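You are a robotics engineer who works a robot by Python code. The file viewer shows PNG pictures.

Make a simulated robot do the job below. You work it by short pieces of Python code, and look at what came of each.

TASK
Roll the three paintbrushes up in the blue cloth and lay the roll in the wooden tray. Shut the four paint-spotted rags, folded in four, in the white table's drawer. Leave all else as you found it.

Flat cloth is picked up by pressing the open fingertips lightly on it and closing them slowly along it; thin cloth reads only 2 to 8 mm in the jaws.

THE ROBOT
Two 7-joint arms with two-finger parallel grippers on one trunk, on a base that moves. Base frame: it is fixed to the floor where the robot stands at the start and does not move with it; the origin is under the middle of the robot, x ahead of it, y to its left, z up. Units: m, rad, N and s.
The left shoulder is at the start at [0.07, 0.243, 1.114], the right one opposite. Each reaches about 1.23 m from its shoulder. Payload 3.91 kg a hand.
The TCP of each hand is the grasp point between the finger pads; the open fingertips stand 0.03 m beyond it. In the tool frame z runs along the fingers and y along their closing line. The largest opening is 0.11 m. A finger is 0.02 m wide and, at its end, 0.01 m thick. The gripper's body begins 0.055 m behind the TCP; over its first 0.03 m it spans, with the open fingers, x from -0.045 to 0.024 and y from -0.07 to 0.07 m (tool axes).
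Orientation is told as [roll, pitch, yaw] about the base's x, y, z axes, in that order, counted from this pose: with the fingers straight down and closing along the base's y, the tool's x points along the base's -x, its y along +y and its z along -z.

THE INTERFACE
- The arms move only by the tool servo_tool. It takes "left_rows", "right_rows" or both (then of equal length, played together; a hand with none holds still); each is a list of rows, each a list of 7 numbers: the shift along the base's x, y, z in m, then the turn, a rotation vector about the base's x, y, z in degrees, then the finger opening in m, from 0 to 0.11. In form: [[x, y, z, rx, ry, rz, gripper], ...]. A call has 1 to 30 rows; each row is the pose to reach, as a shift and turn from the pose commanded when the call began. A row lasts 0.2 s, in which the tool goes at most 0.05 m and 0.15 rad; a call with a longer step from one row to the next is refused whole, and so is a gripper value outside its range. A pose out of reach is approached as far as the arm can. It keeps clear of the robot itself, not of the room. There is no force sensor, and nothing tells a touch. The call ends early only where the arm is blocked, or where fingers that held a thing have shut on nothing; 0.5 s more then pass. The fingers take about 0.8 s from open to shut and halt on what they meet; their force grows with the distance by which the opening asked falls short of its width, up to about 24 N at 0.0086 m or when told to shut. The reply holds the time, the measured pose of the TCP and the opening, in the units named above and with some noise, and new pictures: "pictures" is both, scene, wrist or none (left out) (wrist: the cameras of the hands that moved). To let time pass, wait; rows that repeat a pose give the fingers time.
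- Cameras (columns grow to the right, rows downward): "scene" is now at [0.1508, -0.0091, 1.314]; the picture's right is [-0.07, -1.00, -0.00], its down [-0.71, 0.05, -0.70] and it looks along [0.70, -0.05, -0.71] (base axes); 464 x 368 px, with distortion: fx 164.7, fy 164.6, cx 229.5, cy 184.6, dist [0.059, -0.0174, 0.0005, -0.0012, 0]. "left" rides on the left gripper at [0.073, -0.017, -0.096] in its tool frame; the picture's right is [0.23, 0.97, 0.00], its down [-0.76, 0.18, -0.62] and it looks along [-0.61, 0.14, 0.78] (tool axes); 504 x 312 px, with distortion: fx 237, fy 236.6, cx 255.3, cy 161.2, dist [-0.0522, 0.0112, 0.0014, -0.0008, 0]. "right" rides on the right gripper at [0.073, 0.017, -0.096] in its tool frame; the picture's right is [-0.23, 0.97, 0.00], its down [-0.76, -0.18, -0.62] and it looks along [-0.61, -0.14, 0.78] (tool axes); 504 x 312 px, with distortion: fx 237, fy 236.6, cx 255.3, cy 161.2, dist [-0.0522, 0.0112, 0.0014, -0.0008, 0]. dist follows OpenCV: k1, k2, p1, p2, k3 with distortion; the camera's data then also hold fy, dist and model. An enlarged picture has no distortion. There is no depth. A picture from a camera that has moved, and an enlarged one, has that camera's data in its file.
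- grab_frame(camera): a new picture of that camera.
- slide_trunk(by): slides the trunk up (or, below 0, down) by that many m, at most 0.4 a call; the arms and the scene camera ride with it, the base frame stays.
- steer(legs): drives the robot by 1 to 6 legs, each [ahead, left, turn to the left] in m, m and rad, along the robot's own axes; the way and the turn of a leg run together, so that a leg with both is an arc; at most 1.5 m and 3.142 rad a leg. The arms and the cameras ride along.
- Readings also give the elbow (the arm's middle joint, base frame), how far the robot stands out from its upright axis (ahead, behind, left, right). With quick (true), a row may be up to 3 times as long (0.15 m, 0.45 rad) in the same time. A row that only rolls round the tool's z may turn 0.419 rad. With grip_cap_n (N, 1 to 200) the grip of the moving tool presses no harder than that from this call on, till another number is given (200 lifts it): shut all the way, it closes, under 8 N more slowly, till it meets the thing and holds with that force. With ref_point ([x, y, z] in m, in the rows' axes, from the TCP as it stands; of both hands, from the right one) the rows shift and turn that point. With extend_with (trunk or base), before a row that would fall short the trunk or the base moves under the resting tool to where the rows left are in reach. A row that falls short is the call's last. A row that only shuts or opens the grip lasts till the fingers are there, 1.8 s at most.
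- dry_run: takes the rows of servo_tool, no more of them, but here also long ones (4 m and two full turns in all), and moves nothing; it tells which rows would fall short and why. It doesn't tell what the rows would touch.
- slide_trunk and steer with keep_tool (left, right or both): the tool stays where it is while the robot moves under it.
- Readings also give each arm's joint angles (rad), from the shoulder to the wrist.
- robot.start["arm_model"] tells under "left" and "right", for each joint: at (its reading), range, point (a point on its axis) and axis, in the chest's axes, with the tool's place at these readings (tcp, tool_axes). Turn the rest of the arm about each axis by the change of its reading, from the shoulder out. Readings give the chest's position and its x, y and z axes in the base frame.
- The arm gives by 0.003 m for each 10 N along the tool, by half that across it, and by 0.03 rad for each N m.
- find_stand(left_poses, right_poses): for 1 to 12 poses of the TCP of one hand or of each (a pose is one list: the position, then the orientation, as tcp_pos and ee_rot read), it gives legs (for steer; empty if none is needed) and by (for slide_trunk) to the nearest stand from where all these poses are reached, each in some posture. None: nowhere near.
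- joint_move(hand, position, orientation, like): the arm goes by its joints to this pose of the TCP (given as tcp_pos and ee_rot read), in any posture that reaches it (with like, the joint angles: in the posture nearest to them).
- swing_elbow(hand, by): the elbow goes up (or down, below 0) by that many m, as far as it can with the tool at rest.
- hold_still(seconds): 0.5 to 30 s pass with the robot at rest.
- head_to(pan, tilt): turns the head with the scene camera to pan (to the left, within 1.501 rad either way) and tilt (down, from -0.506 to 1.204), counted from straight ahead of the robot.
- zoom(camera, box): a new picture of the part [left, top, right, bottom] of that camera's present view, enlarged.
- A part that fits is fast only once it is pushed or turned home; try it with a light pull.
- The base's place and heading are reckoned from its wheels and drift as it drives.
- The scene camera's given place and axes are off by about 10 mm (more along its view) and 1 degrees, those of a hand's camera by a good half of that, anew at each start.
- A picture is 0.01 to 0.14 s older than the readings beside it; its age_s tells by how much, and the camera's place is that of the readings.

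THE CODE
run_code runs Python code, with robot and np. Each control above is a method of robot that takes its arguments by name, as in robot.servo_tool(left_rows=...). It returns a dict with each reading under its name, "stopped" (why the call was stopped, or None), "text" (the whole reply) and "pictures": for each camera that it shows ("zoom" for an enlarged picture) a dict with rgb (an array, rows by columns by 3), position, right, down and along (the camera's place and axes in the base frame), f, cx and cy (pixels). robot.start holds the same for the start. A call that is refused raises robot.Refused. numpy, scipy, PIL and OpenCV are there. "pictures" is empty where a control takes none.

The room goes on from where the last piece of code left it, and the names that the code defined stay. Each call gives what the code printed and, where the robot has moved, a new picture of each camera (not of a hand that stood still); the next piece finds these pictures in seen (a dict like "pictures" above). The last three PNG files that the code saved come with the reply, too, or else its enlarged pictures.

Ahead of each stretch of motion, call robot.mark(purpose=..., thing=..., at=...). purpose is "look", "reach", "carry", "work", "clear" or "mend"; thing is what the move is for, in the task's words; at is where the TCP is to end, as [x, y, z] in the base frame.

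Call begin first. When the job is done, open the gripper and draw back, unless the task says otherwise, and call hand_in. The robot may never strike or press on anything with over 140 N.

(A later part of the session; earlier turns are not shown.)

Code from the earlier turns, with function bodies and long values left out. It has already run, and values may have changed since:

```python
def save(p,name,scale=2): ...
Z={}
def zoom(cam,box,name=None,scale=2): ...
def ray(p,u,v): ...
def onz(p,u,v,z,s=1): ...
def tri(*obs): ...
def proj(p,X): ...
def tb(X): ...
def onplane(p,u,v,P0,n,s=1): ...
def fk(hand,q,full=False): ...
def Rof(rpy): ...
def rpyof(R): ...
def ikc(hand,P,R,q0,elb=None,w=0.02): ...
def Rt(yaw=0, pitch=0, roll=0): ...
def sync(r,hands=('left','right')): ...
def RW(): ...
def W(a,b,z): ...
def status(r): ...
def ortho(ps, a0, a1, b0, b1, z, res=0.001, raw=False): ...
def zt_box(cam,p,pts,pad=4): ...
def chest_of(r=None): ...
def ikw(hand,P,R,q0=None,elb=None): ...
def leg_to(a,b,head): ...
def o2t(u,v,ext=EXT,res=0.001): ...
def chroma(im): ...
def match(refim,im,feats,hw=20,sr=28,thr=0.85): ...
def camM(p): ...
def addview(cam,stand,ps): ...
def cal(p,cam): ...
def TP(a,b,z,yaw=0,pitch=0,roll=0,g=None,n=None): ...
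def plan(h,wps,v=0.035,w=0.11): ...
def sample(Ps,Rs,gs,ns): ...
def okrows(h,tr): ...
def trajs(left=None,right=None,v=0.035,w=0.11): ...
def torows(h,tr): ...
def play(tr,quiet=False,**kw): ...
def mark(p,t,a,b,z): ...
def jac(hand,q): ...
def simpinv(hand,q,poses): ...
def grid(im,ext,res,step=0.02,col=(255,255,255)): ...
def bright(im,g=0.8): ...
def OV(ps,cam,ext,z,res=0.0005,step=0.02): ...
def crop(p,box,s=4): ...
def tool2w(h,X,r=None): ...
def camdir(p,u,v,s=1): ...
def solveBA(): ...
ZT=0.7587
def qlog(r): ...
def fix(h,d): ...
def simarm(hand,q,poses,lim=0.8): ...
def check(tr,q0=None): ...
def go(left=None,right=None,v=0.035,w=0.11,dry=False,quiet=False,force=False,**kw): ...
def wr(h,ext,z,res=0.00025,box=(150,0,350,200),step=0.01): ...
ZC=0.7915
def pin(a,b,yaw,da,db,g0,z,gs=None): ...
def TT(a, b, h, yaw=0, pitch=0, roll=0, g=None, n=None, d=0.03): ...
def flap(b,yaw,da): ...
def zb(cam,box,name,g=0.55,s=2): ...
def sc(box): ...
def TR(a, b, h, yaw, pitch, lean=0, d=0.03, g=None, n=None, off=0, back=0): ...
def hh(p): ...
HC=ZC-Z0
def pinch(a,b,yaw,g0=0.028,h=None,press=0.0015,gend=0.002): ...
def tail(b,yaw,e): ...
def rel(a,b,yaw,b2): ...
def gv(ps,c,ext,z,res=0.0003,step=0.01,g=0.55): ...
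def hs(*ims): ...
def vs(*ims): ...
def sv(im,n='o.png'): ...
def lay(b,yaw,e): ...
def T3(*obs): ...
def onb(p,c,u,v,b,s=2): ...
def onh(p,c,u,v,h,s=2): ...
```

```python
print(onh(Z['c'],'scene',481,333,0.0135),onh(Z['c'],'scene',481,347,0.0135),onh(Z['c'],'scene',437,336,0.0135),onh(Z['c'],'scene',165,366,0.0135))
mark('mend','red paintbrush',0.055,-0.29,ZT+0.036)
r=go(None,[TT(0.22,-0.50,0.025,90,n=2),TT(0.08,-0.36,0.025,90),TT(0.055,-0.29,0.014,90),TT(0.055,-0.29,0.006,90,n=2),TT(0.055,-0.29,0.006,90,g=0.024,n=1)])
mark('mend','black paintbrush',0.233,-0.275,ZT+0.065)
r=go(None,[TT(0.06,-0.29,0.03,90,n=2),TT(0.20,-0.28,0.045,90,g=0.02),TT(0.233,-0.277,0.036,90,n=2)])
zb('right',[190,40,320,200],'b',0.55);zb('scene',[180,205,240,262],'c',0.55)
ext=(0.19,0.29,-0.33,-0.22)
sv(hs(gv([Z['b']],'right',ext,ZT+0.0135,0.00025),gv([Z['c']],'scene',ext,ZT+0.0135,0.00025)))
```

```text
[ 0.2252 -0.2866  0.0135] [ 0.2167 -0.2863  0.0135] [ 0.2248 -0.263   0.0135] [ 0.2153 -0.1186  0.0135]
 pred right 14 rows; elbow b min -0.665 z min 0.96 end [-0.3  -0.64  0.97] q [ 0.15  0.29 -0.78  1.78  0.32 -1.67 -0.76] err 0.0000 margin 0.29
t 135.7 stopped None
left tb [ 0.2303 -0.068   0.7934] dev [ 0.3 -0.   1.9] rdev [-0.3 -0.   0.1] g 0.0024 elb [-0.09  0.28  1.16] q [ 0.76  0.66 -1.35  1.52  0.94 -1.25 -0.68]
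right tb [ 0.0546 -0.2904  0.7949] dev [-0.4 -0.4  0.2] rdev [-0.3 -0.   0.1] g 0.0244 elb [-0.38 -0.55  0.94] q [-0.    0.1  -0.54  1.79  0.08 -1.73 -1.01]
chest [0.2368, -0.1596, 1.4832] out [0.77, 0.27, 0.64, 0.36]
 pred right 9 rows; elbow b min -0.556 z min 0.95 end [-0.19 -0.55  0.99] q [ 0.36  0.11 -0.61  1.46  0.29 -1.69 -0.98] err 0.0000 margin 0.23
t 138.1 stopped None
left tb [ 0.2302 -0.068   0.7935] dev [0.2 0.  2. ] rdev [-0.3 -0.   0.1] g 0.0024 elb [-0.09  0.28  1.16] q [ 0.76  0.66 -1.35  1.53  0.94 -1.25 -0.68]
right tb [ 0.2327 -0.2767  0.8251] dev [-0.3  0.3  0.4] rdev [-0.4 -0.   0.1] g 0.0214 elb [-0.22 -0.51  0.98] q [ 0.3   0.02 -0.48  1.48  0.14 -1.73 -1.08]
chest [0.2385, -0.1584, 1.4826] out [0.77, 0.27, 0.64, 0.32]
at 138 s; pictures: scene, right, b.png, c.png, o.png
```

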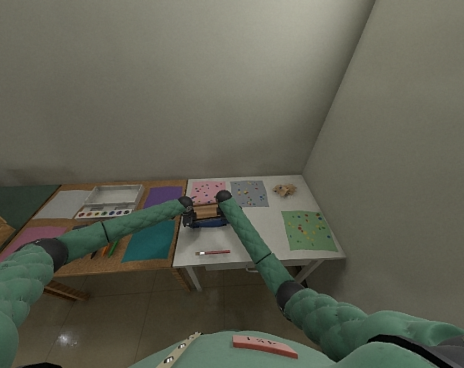

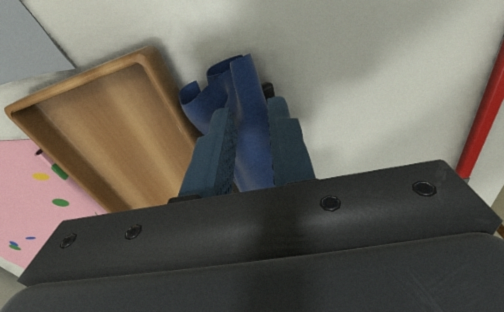

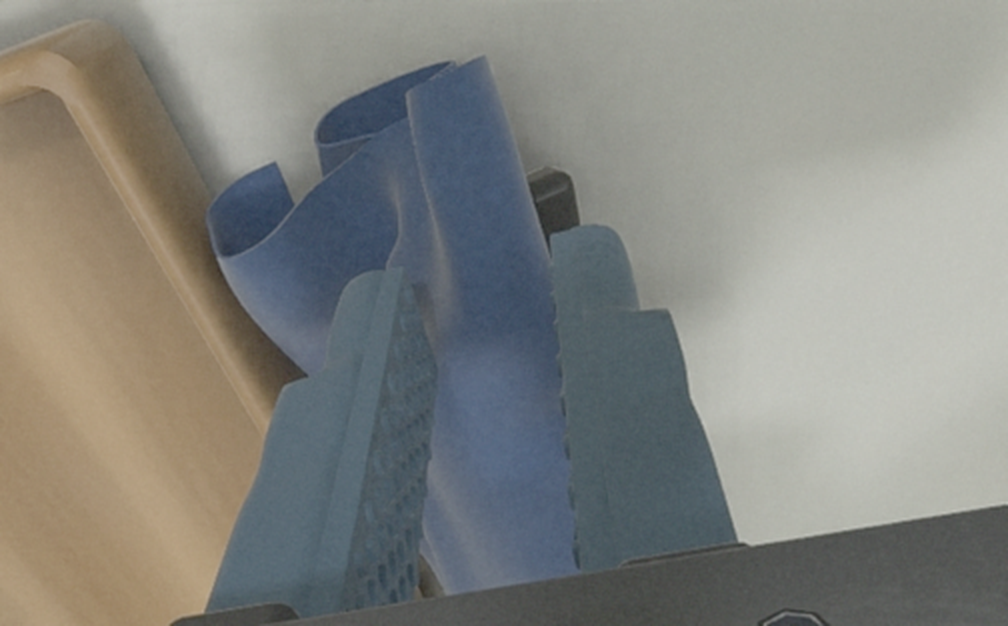

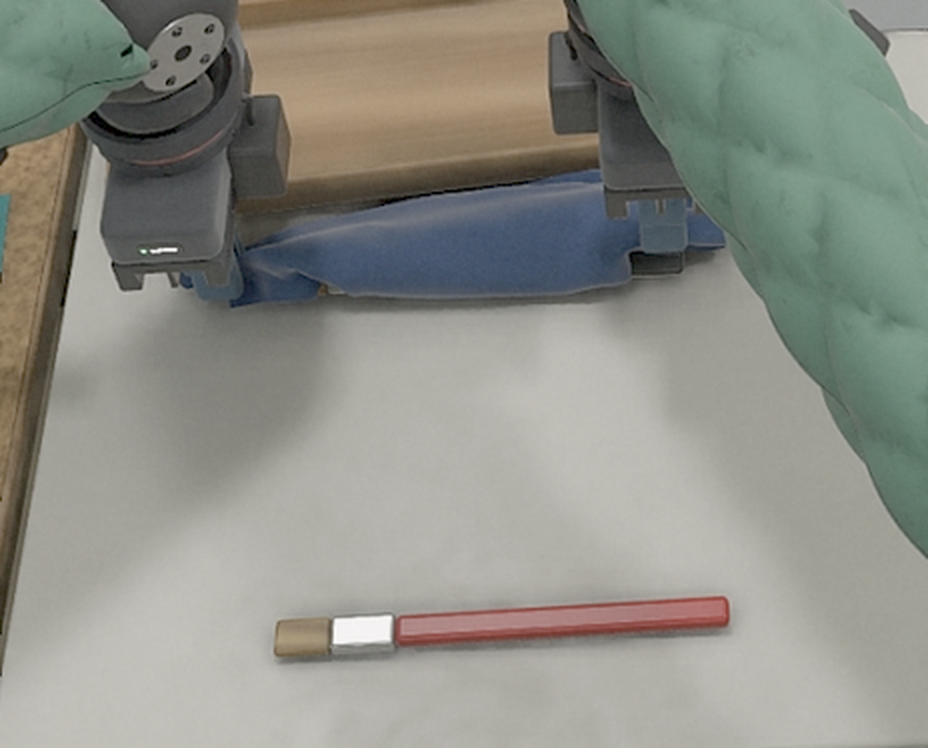

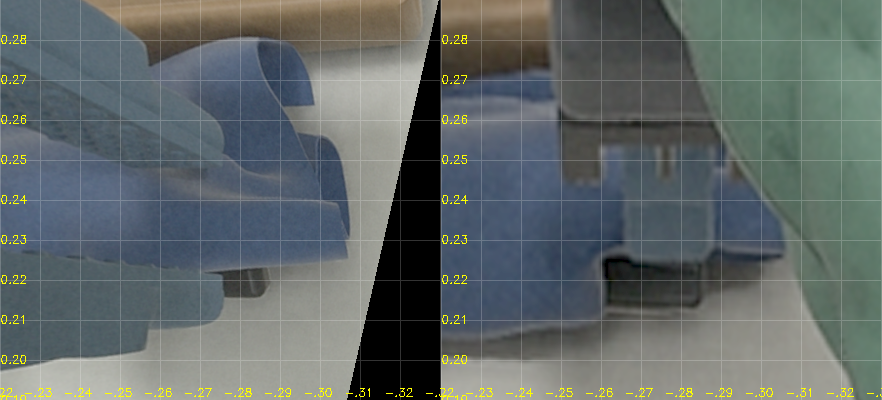

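```python
mark('mend','black paintbrush',0.2215,-0.281,ZT+0.036)
r=go(None,[TT(0.208,-0.281,0.032,90,g=0.006,n=2),TT(0.208,-0.281,0.0185,90,n=2),TT(0.222,-0.281,0.0175,90,g=0.018,n=3),TT(0.222,-0.281,0.011,90,n=2)])
zb('right',[190,40,320,200],'b',0.55);zb('scene',[200,210,240,240],'c',0.55)
```

```text
pred right 9 rows; elbow b min -0.540 z min 0.97 end [-0.21 -0.54  0.98] q [ 0.31  0.09 -0.58  1.45  0.25 -1.66 -1.01] err 0.0000 margin 0.28
t 140.2 stopped None
left tb [ 0.2302 -0.068   0.7935] dev [0.2 0.  2. ] rdev [-0.3 -0.   0.1] g 0.0024 elb [-0.09  0.28  1.16] q [ 0.76  0.66 -1.35  1.53  0.94 -1.25 -0.68]
right tb [ 0.2221 -0.281   0.8002] dev [ 0.1 -0.   0.5] rdev [-0.2  0.2  0. ] g 0.0178 elb [-0.23 -0.51  0.97] q [ 0.27  0.02 -0.48  1.47  0.14 -1.69 -1.09]
chest [0.2384, -0.1585, 1.4828] out [0.77, 0.27, 0.64, 0.32]
at 142 s; pictures: scene, right, b.png, c.png
```

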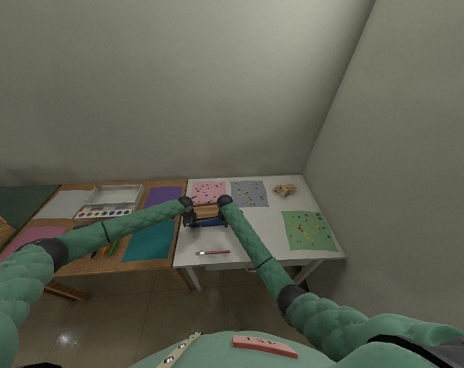

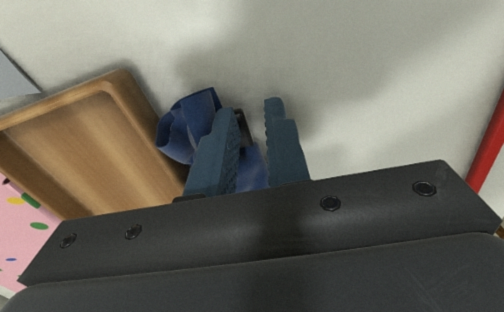

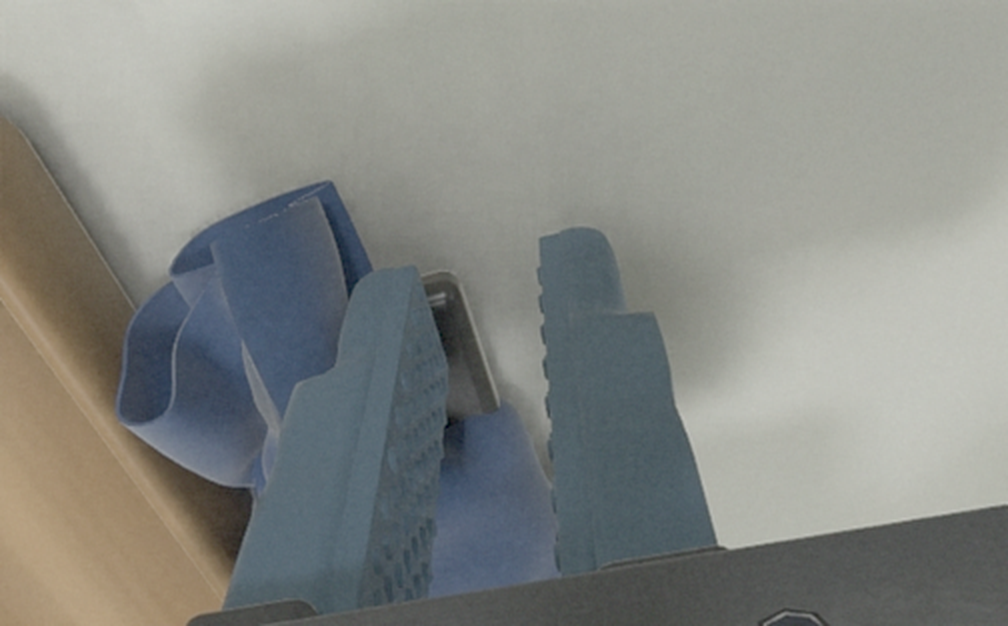

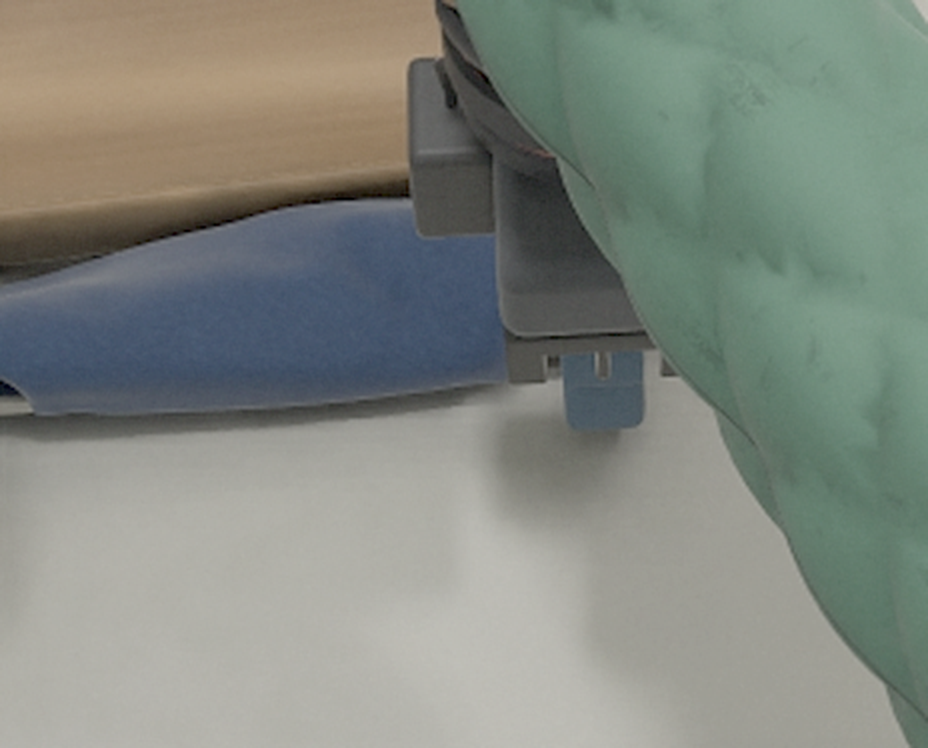

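```python
print(onh(Z['b'],'right',457,280,0.012),onh(Z['b'],'right',497,408,0.012))
mark('mend','black paintbrush',0.219,-0.315,ZT+0.039)
r=go(None,[TT(0.2195,-0.280,0.012,90,n=1),TT(0.2195,-0.280,0.0085,90,n=2)])
r=go(None,[TT(0.219,-0.315,0.0085,90,n=5)])
zb('right',[190,40,320,200],'b',0.55);zb('scene',[185,210,240,240],'c',0.55)
```

```text
[ 0.2248 -0.2857  0.012 ] [ 0.2242 -0.261   0.012 ]
 pred right 3 rows; elbow b min -0.512 z min 0.97 end [-0.22 -0.51  0.97] q [ 0.28  0.04 -0.5   1.45  0.17 -1.67 -1.08] err 0.0000 margin 0.33
t 142.4 stopped None
left tb [ 0.2302 -0.068   0.7935] dev [0.2 0.  2. ] rdev [-0.3 -0.   0.1] g 0.0024 elb [-0.09  0.28  1.16] q [ 0.76  0.66 -1.35  1.53  0.94 -1.25 -0.68]
right tb [ 0.22   -0.28    0.7993] dev [ 0.5 -0.   2.1] rdev [-0.2  0.1  0. ] g 0.0178 elb [-0.23 -0.51  0.97] q [ 0.27  0.02 -0.48  1.47  0.14 -1.69 -1.09]
chest [0.2383, -0.1585, 1.4828] out [0.77, 0.27, 0.64, 0.32]
 pred right 5 rows; elbow b min -0.541 z min 0.97 end [-0.23 -0.54  0.97] q [ 0.27  0.09 -0.49  1.48  0.21 -1.67 -1.09] err 0.0000 margin 0.33
t 144.2 stopped None
left tb [ 0.2302 -0.068   0.7935] dev [0.2 0.  2. ] rdev [-0.3 -0.   0.1] g 0.0024 elb [-0.09  0.28  1.16] q [ 0.76  0.66 -1.35  1.53  0.94 -1.25 -0.68]
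right tb [ 0.2184 -0.3153  0.7976] dev [-0.6 -0.3  0.4] rdev [-0.2  0.1  0.1] g 0.0178 elb [-0.24 -0.53  0.97] q [ 0.25  0.07 -0.46  1.5   0.17 -1.69 -1.11]
chest [0.2385, -0.159, 1.4827] out [0.77, 0.27, 0.64, 0.34]
at 144 s; pictures: scene, right, b.png, c.png
```

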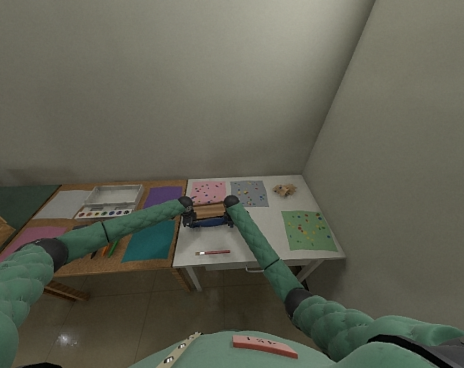

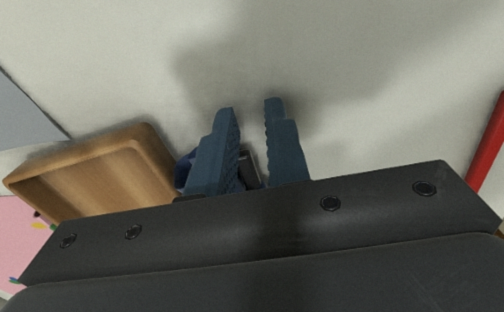

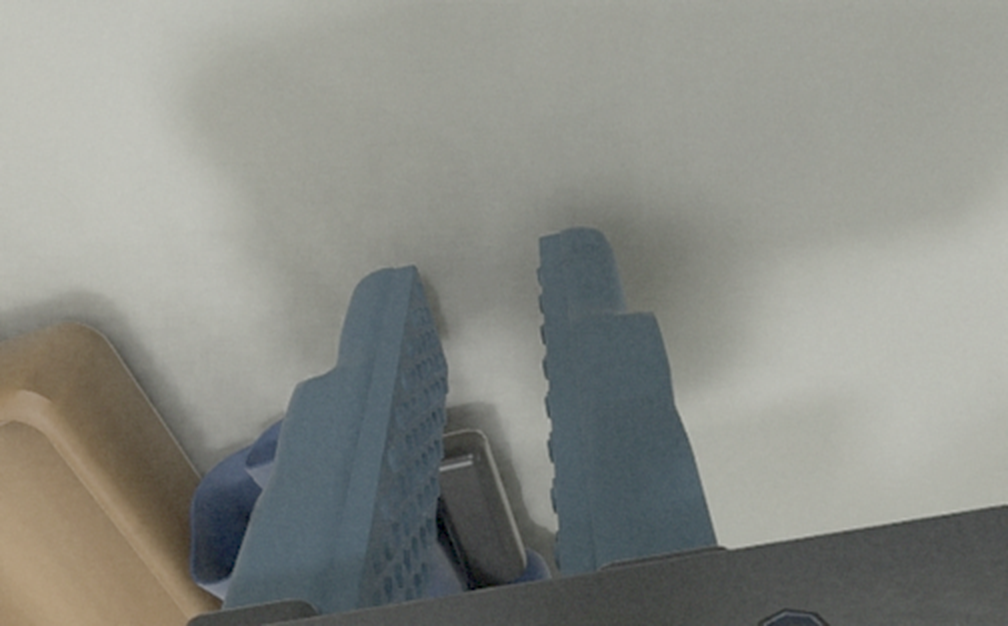

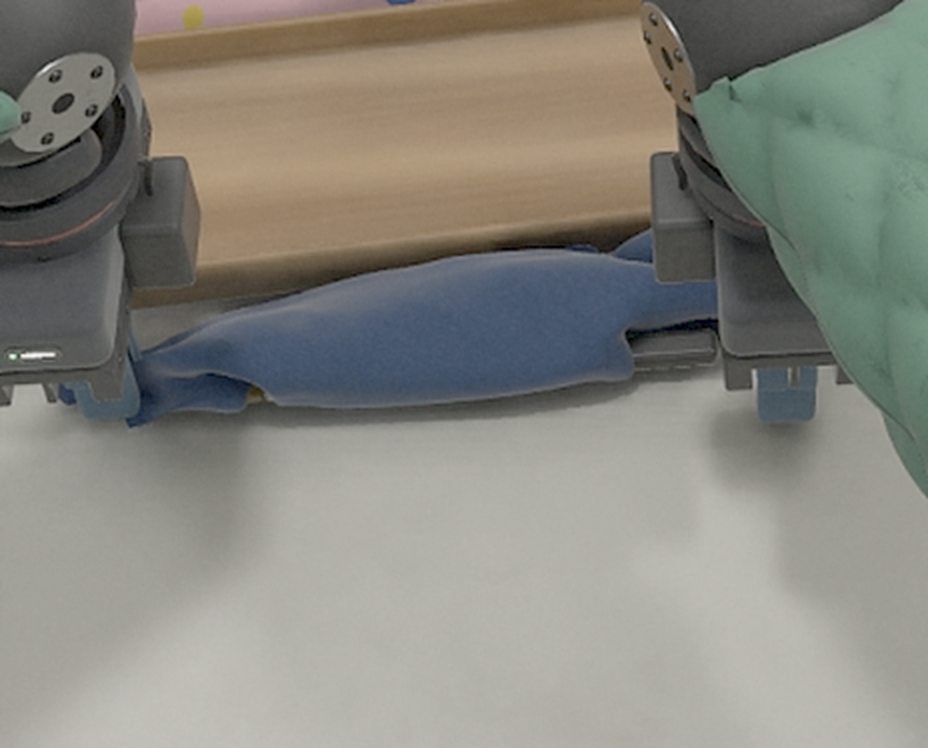

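```python
print(T3((Z['b'],'right',476,462),(Z['c'],'scene',714,350)))
for h in (0.011,0.015):
    print(onh(Z['b'],'right',480,462,h),onh(Z['b'],'right',524,577,h),onh(Z['b'],'right',472,587,h),'|',onh(Z['c'],'scene',714,333,h),onh(Z['c'],'scene',714,352,h),onh(Z['c'],'scene',634,338,h),onh(Z['c'],'scene',690,320,h))
```

```text
(array([ 0.2252, -0.2907,  0.017 ]), [0.0004, 0.0004])
[ 0.2261 -0.2858  0.011 ] [ 0.2245 -0.2561  0.011 ] [ 0.2352 -0.2557  0.011 ] | [ 0.2356 -0.2913  0.011 ] [ 0.2276 -0.2909  0.011 ] [ 0.2353 -0.2615  0.011 ] [ 0.2417 -0.2826  0.011 ]
[ 0.2253 -0.2888  0.015 ] [ 0.2237 -0.26    0.015 ] [ 0.2341 -0.2596  0.015 ] | [ 0.2332 -0.2912  0.015 ] [ 0.2252 -0.2908  0.015 ] [ 0.2328 -0.2616  0.015 ] [ 0.2392 -0.2825  0.015 ]
at 144 s; pictures: none, as the robot has not moved
```

```python
mark('mend','black paintbrush',0.2283,-0.286,ZT+0.036)
r=go(None,[TT(0.2283,-0.312,0.006,90,g=0.017,n=2),TT(0.2283,-0.286,0.006,90,n=4),TT(0.2283,-0.286,0.006,90,g=0,n=1)],grip_cap_n=24)
zb('right',[190,40,320,200],'b',0.55)
if 0.009<r['right_grip_width']<0.015:
    mark('mend','black paintbrush',0.232,-0.35,ZT+0.037)
    r=go(None,[TT(0.232,-0.35,0.007,91,n=8)])
zb('scene',[185,210,245,245],'c',0.55)
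```

```text
pred right 7 rows; elbow b min -0.530 z min 0.97 end [-0.21 -0.53  0.98] q [ 0.3   0.06 -0.53  1.43  0.21 -1.66 -1.06] err 0.0000 margin 0.34
t 146.2 stopped None
left tb [ 0.2303 -0.0679  0.7935] dev [0.3 0.1 2. ] rdev [-0.3 -0.   0.1] g 0.0024 elb [-0.09  0.28  1.16] q [ 0.76  0.66 -1.35  1.53  0.94 -1.25 -0.68]
right tb [ 0.2287 -0.2866  0.7948] dev [ 0.4 -0.6  0.1] rdev [-0.3  0.1 -0. ] g 0.011 elb [-0.22 -0.51  0.97] q [ 0.28  0.03 -0.48  1.44  0.15 -1.68 -1.09]
chest [0.2386, -0.1586, 1.4828] out [0.77, 0.27, 0.64, 0.32]
 pred right 8 rows; elbow b min -0.572 z min 0.97 end [-0.22 -0.57  0.98] q [ 0.29  0.15 -0.5   1.47  0.27 -1.66 -1.11] err 0.0000 margin 0.34
t 148.1 stopped None
left tb [ 0.2302 -0.0693  0.7935] dev [ 0.2 -1.3  2. ] rdev [-0.5  0.  -0. ] g 0.0024 elb [-0.1   0.28  1.16] q [ 0.76  0.66 -1.35  1.53  0.94 -1.25 -0.68]
right tb [ 0.2319 -0.3493  0.796 ] dev [-0.1  0.7  0.3] rdev [-0.   0.2 -0. ] g 0.011 elb [-0.23 -0.55  0.97] q [ 0.26  0.1  -0.43  1.49  0.2  -1.68 -1.16]
chest [0.2389, -0.1592, 1.4827] out [0.77, 0.27, 0.64, 0.36]
at 149 s; pictures: scene, right, b.png, c.png
```

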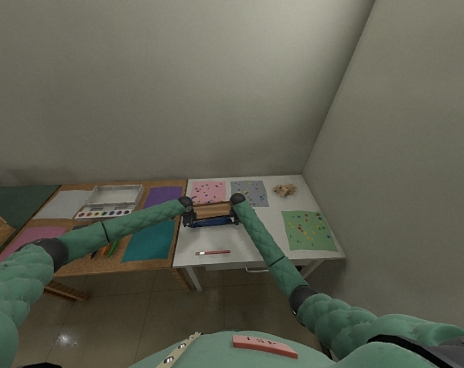

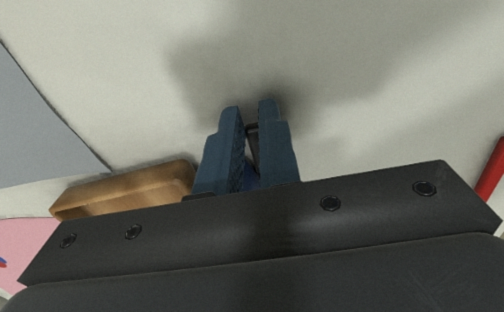

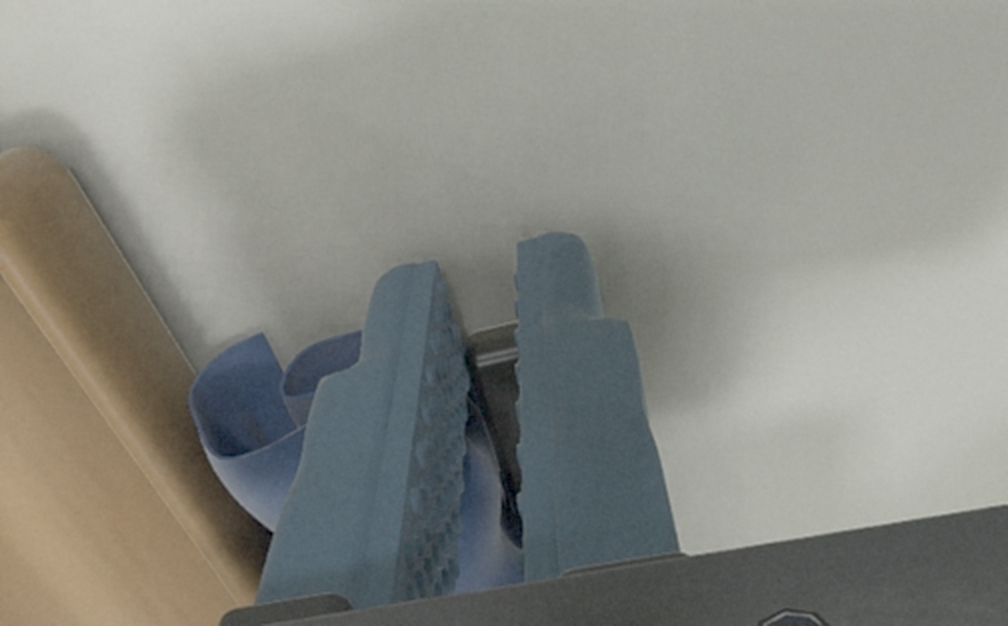

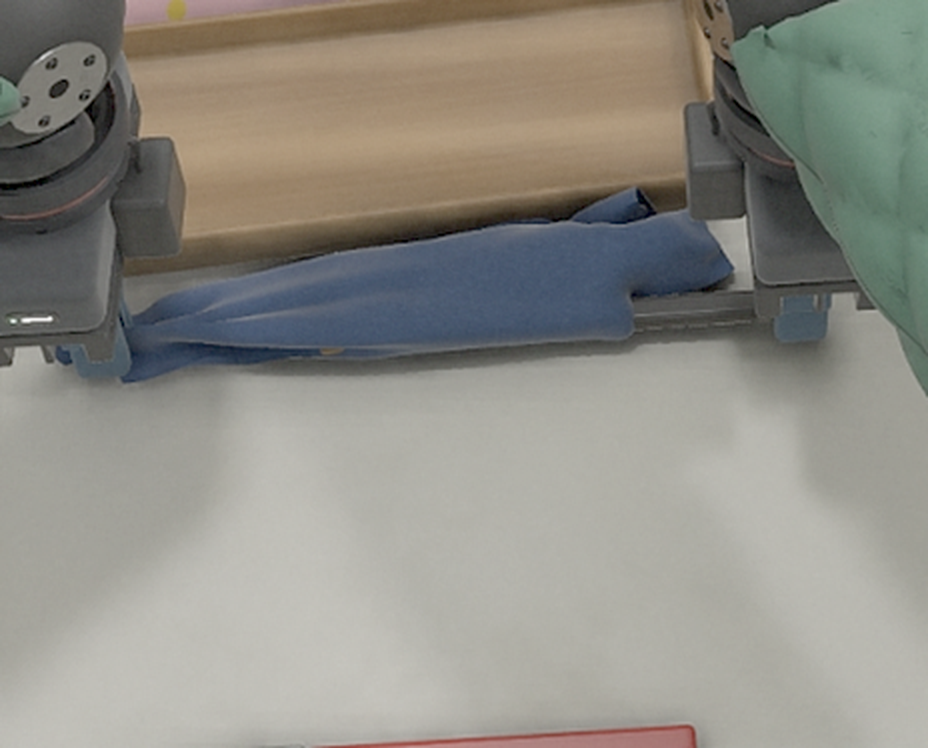

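```python
mark('mend','black paintbrush',0.235,-0.43,ZT+0.037)
r=go(None,[TT(0.235,-0.43,0.007,91,n=10)])
zb('scene',[185,210,255,245],'c',0.55)
```

```text
pred right 10 rows; elbow b min -0.630 z min 0.97 end [-0.22 -0.63  0.99] q [ 0.28  0.25 -0.47  1.5   0.35 -1.64 -1.15] err 0.0000 margin 0.34
t 152.1 stopped None
left tb [ 0.2299 -0.0724  0.7935] dev [-0.1 -4.4  2. ] rdev [-1.  0. -0.] g 0.0024 elb [-0.1   0.28  1.16] q [ 0.76  0.66 -1.35  1.53  0.94 -1.24 -0.68]
right tb [ 0.2347 -0.4261  0.7956] dev [-0.3  3.9 -0.1] rdev [0.5 0.3 0.2] g 0.011 elb [-0.24 -0.6   0.97] q [ 0.24  0.18 -0.37  1.52  0.26 -1.67 -1.23]
chest [0.2391, -0.1598, 1.4826] out [0.77, 0.27, 0.64, 0.41]
at 152 s; pictures: scene, right, c.png
```

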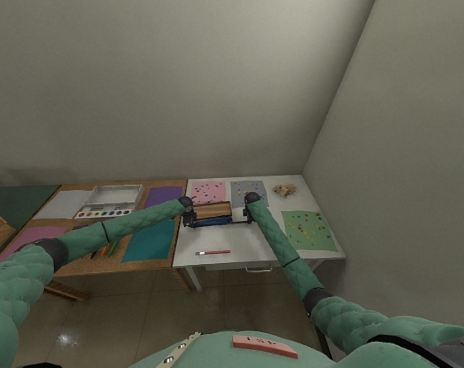

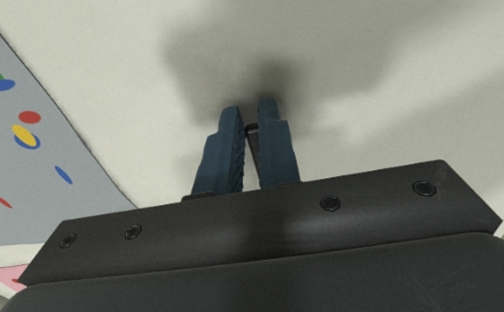

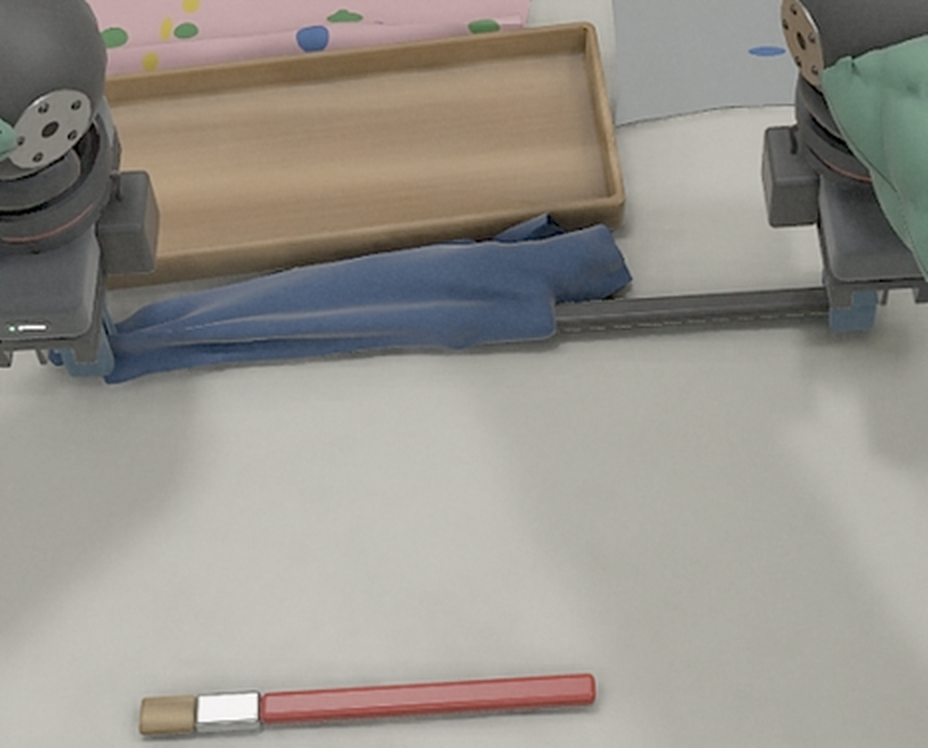

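```python
mark('mend','black paintbrush',0.235,-0.435,ZT+0.045)
r=go(None,[TR(0.235,-0.418,0.012,91,0,d=0.025,n=2),TR(0.235,-0.420,0.018,91,-25,d=0.025,n=4),TR(0.235,-0.432,0.018,91,-32,d=0.025,n=4)])
zb('scene',[205,210,255,240],'c',0.55)
```

```text
pred right 10 rows; elbow b min -0.637 z min 0.96 end [-0.34 -0.64  0.96] q [ 0.06  0.26 -0.42  1.69  0.02 -1.14 -1.1 ] err 0.0000 margin 0.34
t 154.8 stopped None
left tb [ 0.2303 -0.0682  0.7934] dev [ 0.3 -0.2  1.9] rdev [-0.4  0.  -0. ] g 0.0024 elb [-0.1   0.28  1.16] q [ 0.76  0.66 -1.35  1.52  0.94 -1.25 -0.68]
right tb [ 0.2218 -0.4319  0.7984] dev [0.  0.1 0.5] rdev [-0.2  0.   0. ] g 0.011 elb [-0.35 -0.63  0.96] q [ 0.05  0.24 -0.4   1.71 -0.   -1.14 -1.12]
chest [0.2378, -0.1605, 1.483] out [0.77, 0.27, 0.64, 0.44]
at 155 s; pictures: scene, right, c.png
```

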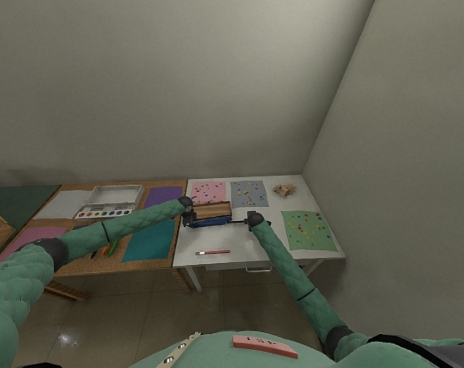

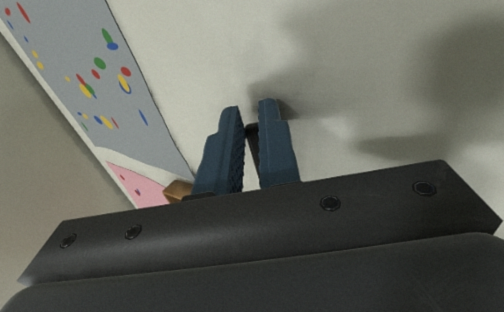

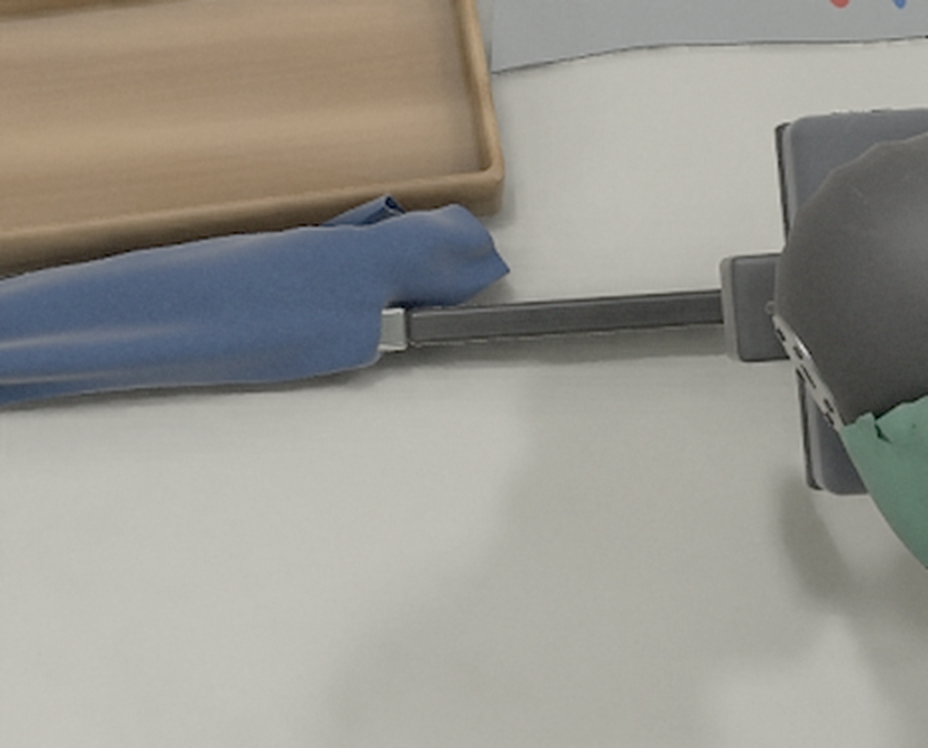

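```python
mark('mend','black paintbrush',0.23,-0.51,ZT+0.045)
r=go(None,[TR(0.235,-0.47,0.018,91,-32,d=0.025,n=5)])
if abs(tb(np.array(r['right_tcp_pos']))[1]+0.47)<0.002:
    r=go(None,[TR(0.23,-0.51,0.02,91,-20,d=0.025,n=4)])
zb('scene',[190,210,262,245],'c',0.55)
```

```text
pred right 5 rows; elbow b min -0.653 z min 0.96 end [-0.35 -0.65  0.96] q [ 0.05  0.29 -0.37  1.7   0.06 -1.12 -1.15] err 0.0000 margin 0.65
t 156.2 stopped None
left tb [ 0.2303 -0.0697  0.7935] dev [ 0.3 -1.7  2. ] rdev [-0.5  0.  -0. ] g 0.0024 elb [-0.1   0.28  1.16] q [ 0.76  0.66 -1.35  1.52  0.94 -1.24 -0.68]
right tb [ 0.2223 -0.4687  0.7985] dev [0.5 1.3 0.6] rdev [ 0.  -0.1  0.3] g 0.011 elb [-0.35 -0.66  0.96] q [ 0.04  0.29 -0.38  1.72  0.05 -1.12 -1.14]
chest [0.2381, -0.1611, 1.4829] out [0.77, 0.27, 0.64, 0.47]
 pred right 4 rows; elbow b min -0.677 z min 0.97 end [-0.32 -0.68  0.98] q [ 0.1   0.33 -0.35  1.67  0.23 -1.32 -1.21] err 0.0000 margin 0.68
t 158.0 stopped None
left tb [ 0.2303 -0.0686  0.7935] dev [ 0.3 -0.6  2. ] rdev [-0.3  0.  -0. ] g 0.0024 elb [-0.09  0.28  1.16] q [ 0.76  0.66 -1.35  1.53  0.94 -1.25 -0.68]
right tb [ 0.2214 -0.5118  0.8016] dev [-0.1 -1.8 -0.6] rdev [-0.1  0.  -0.1] g 0.011 elb [-0.32 -0.68  0.97] q [ 0.09  0.33 -0.34  1.69  0.22 -1.33 -1.21]
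chest [0.2386, -0.1612, 1.4822] out [0.77, 0.27, 0.64, 0.49]
at 158 s; pictures: scene, right, c.png
```

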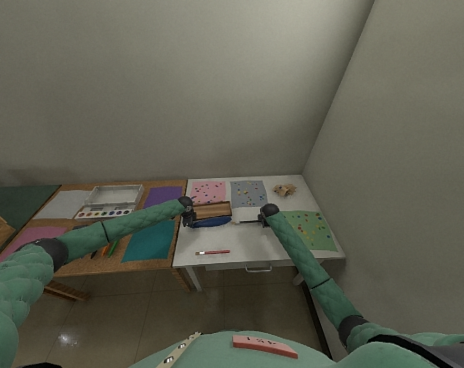

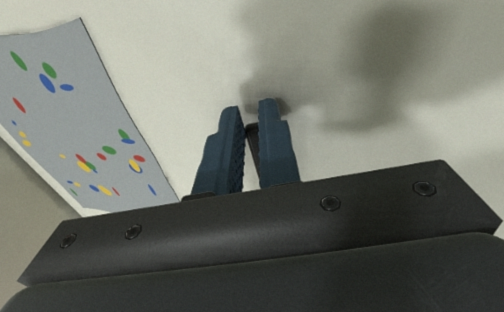

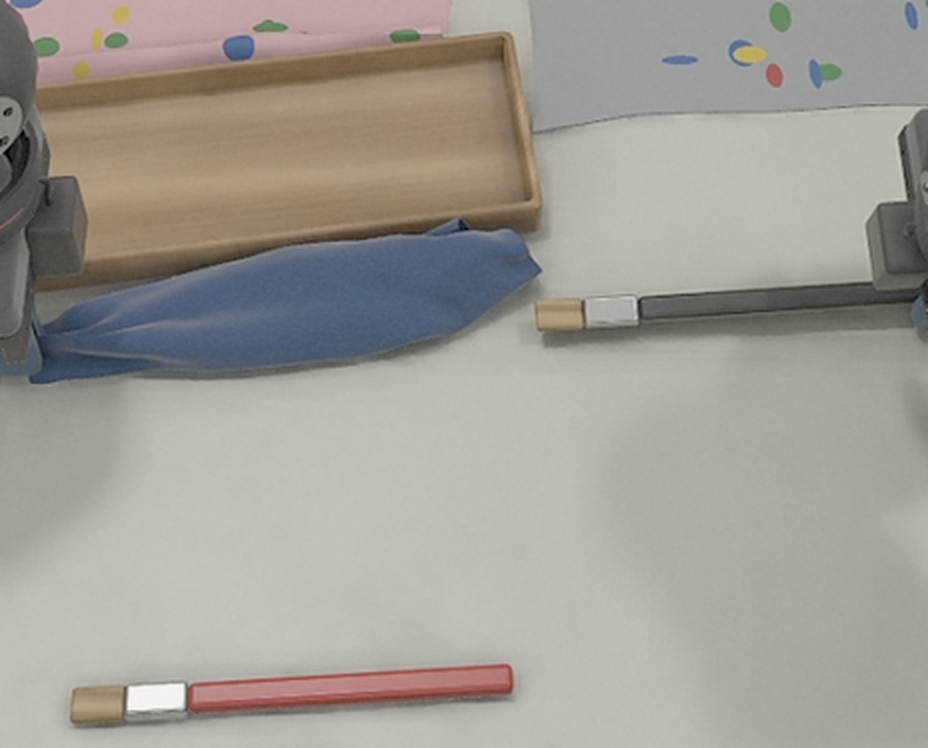

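```python
mark('mend','black paintbrush',0.095,-0.29,ZT+0.034)
r=go(None,[TT(0.19,-0.49,0.025,90,-8,n=2),TT(0.11,-0.36,0.025,90),TT(0.095,-0.29,0.014,90),TT(0.095,-0.29,0.0045,90,n=2),TT(0.095,-0.29,0.0045,90,g=0.024,n=1)])
mark('mend','blue cloth',0.24,-0.275,ZT+0.085)
r=go([TT(0.230,-0.068,0.005,-90,g=0.02,n=2),TT(0.230,-0.066,0.025,-90,g=0.035,n=2),TT(0.235,-0.085,0.055,-90,n=3)],[TT(0.10,-0.29,0.03,90,n=2),TT(0.18,-0.28,0.055,90,g=0.035,n=3),TT(0.24,-0.275,0.055,90,n=3)])
zb('left',[150,0,360,200],'a',0.55);zb('right',[150,0,360,200],'b',0.55);zb('scene',[180,208,240,242],'c',0.55)
```

```text
pred right 13 rows; elbow b min -0.672 z min 0.96 end [-0.29 -0.6   0.96] q [ 0.15  0.21 -0.68  1.71  0.27 -1.69 -0.87] err 0.0000 margin 0.27
t 161.0 stopped None
left tb [ 0.2303 -0.0679  0.7934] dev [0.3 0.1 1.9] rdev [-0.4 -0.   0.1] g 0.0024 elb [-0.1   0.28  1.16] q [ 0.76  0.66 -1.35  1.53  0.94 -1.25 -0.68]
right tb [ 0.0954 -0.2909  0.7928] dev [ 0.4 -0.9 -0.4] rdev [-0.1  0.  -0.1] g 0.024 elb [-0.33 -0.56  0.95] q [ 0.07  0.11 -0.55  1.72  0.13 -1.72 -1.  ]
chest [0.2373, -0.1594, 1.4827] out [0.77, 0.27, 0.64, 0.36]
 pred left 8 rows; elbow b min 0.274 z min 1.16 end [-0.08  0.28  1.17] q [ 0.8   0.66 -1.34  1.58  0.96 -1.33 -0.65] err 0.0000 margin 0.68
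 pred right 8 rows; elbow b min -0.562 z min 0.95 end [-0.17 -0.56  1.  ] q [ 0.39  0.13 -0.65  1.47  0.34 -1.71 -0.94] err 0.0000 margin 0.23
t 163.8 stopped None
left tb [ 0.2355 -0.0858  0.8433] dev [ 0.5 -0.8 -0.4] rdev [-0.2  0.1 -0.3] g 0.0354 elb [-0.08  0.28  1.18] q [ 0.8   0.67 -1.34  1.61  0.96 -1.33 -0.64]
right tb [ 0.2406 -0.2759  0.8429] dev [ 0.6 -0.9 -0.8] rdev [-0.2  0.1 -0. ] g 0.035 elb [-0.21 -0.51  0.98] q [ 0.32  0.03 -0.5   1.5   0.18 -1.76 -1.06]
chest [0.2395, -0.158, 1.4821] out [0.78, 0.27, 0.64, 0.32]
at 164 s; pictures: scene, right, left, a.png, b.png, c.png
```

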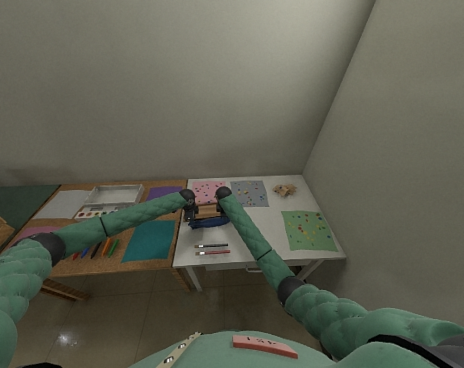

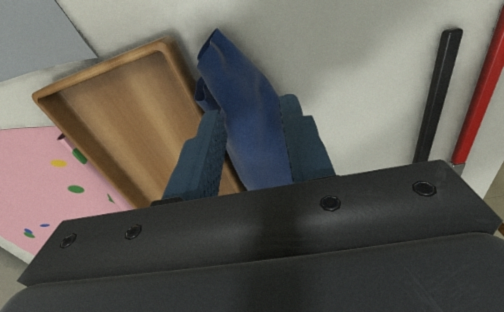

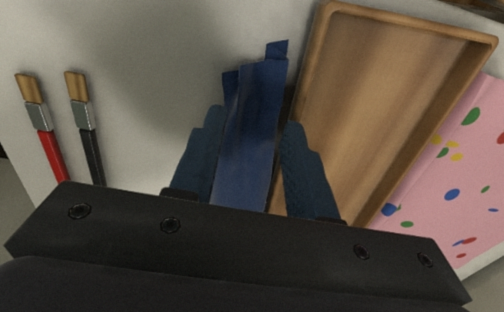

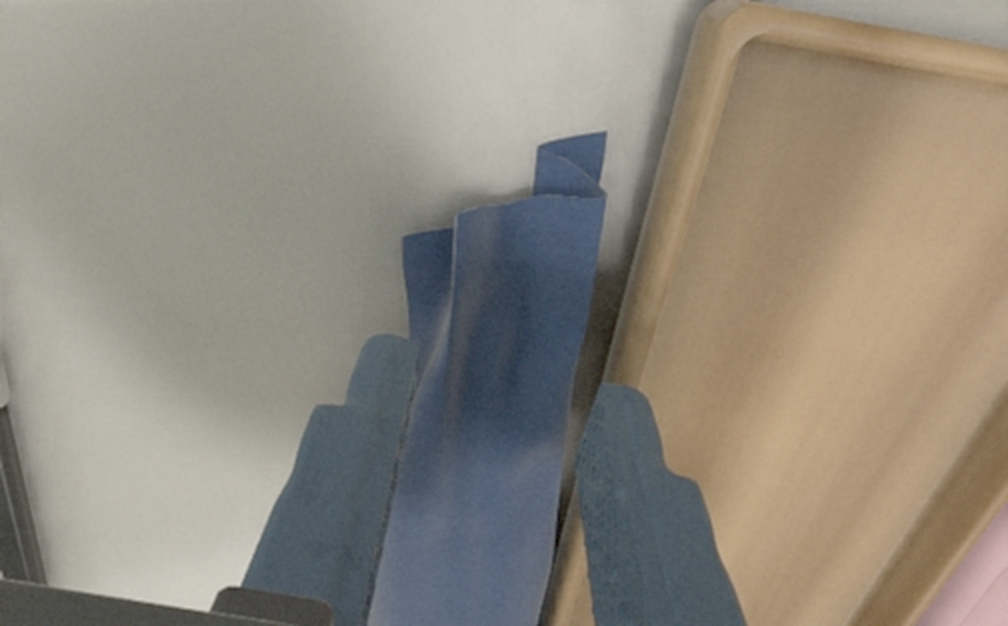

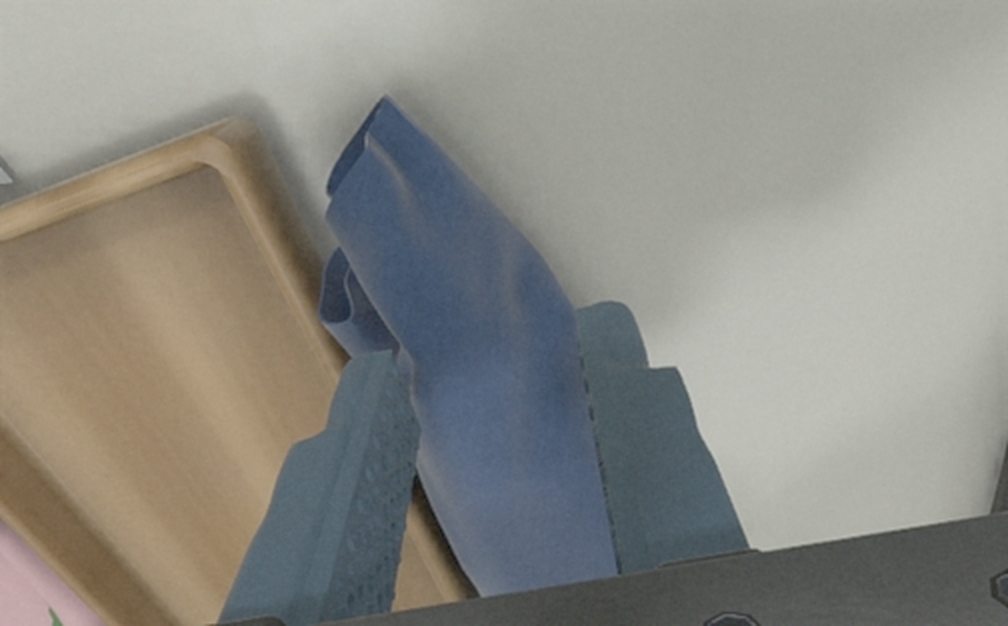

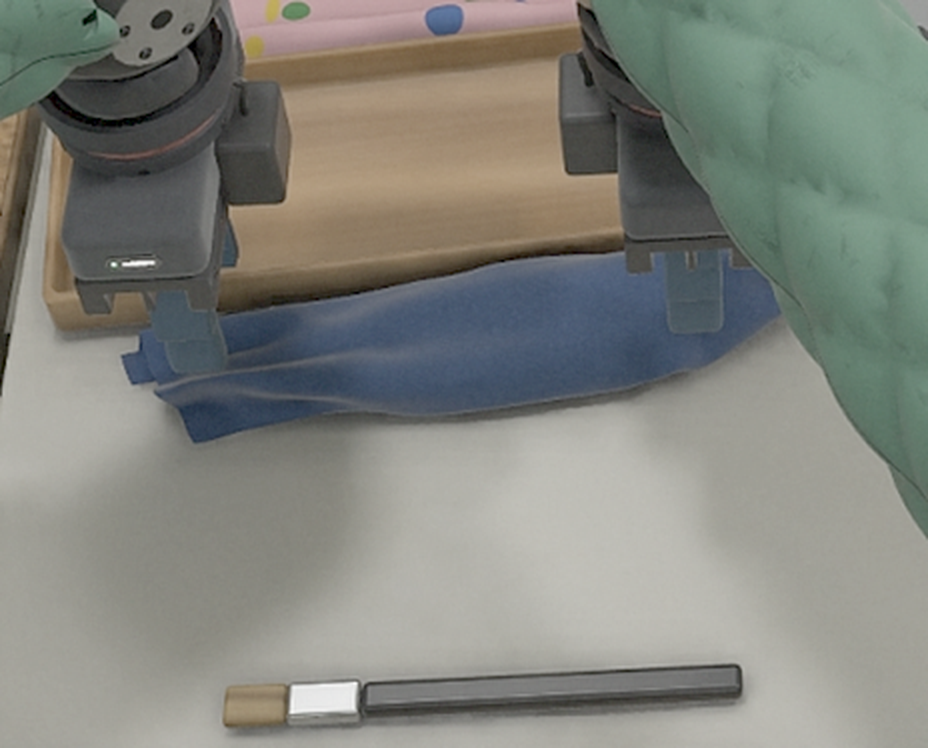

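```python
print(T3((Z['b'],'right',386,97),(Z['c'],'scene',790,300)),onh(Z['b'],'right',386,97,0.012),onh(Z['b'],'right',328,195,0.012),onh(Z['b'],'right',460,175,0.012),onh(Z['b'],'right',322,320,0.012),onh(Z['b'],'right',255,135,0.002))
mark('mend','blue cloth',0.253,-0.307,ZC+0.001)
r=go(None,[TT(0.252,-0.307,0.03,96,g=0.03,n=3),TT(0.252,-0.307,HC+0.001,96,n=3),TT(0.252,-0.307,HC+0.001,96,g=0.015,n=1),TT(0.252,-0.307,HC+0.001,96,g=0.0,n=1)],grip_cap_n=9)
zb('right',[190,40,320,200],'b',0.55)
```

```text
(array([ 0.2543, -0.3181,  0.0049]), [0.0025, 0.0025]) [ 0.2522 -0.3213  0.012 ] [ 0.2715 -0.3056  0.012 ] [ 0.241  -0.3029  0.012 ] [ 0.2842 -0.2776  0.012 ] [ 0.2858 -0.3196  0.002 ]
 pred right 8 rows; elbow b min -0.558 z min 0.98 end [-0.18 -0.56  0.99] q [ 0.36  0.13 -0.59  1.39  0.3  -1.62 -1.13] err 0.0000 margin 0.28
t 167.2 stopped None
left tb [ 0.2354 -0.0857  0.8434] dev [ 0.4 -0.7 -0.3] rdev [-0.2  0.1 -0.3] g 0.0354 elb [-0.08  0.28  1.18] q [ 0.8   0.67 -1.34  1.6   0.96 -1.33 -0.64]
right tb [ 0.2524 -0.3081  0.7921] dev [ 0.4 -1.1 -0.4] rdev [0.2 0.1 0.1] g 0.0074 elb [-0.2  -0.54  0.98] q [ 0.33  0.08 -0.51  1.4   0.23 -1.65 -1.19]
chest [0.2393, -0.1584, 1.4821] out [0.79, 0.27, 0.64, 0.35]
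at 167 s; pictures: scene, right, b.png
```

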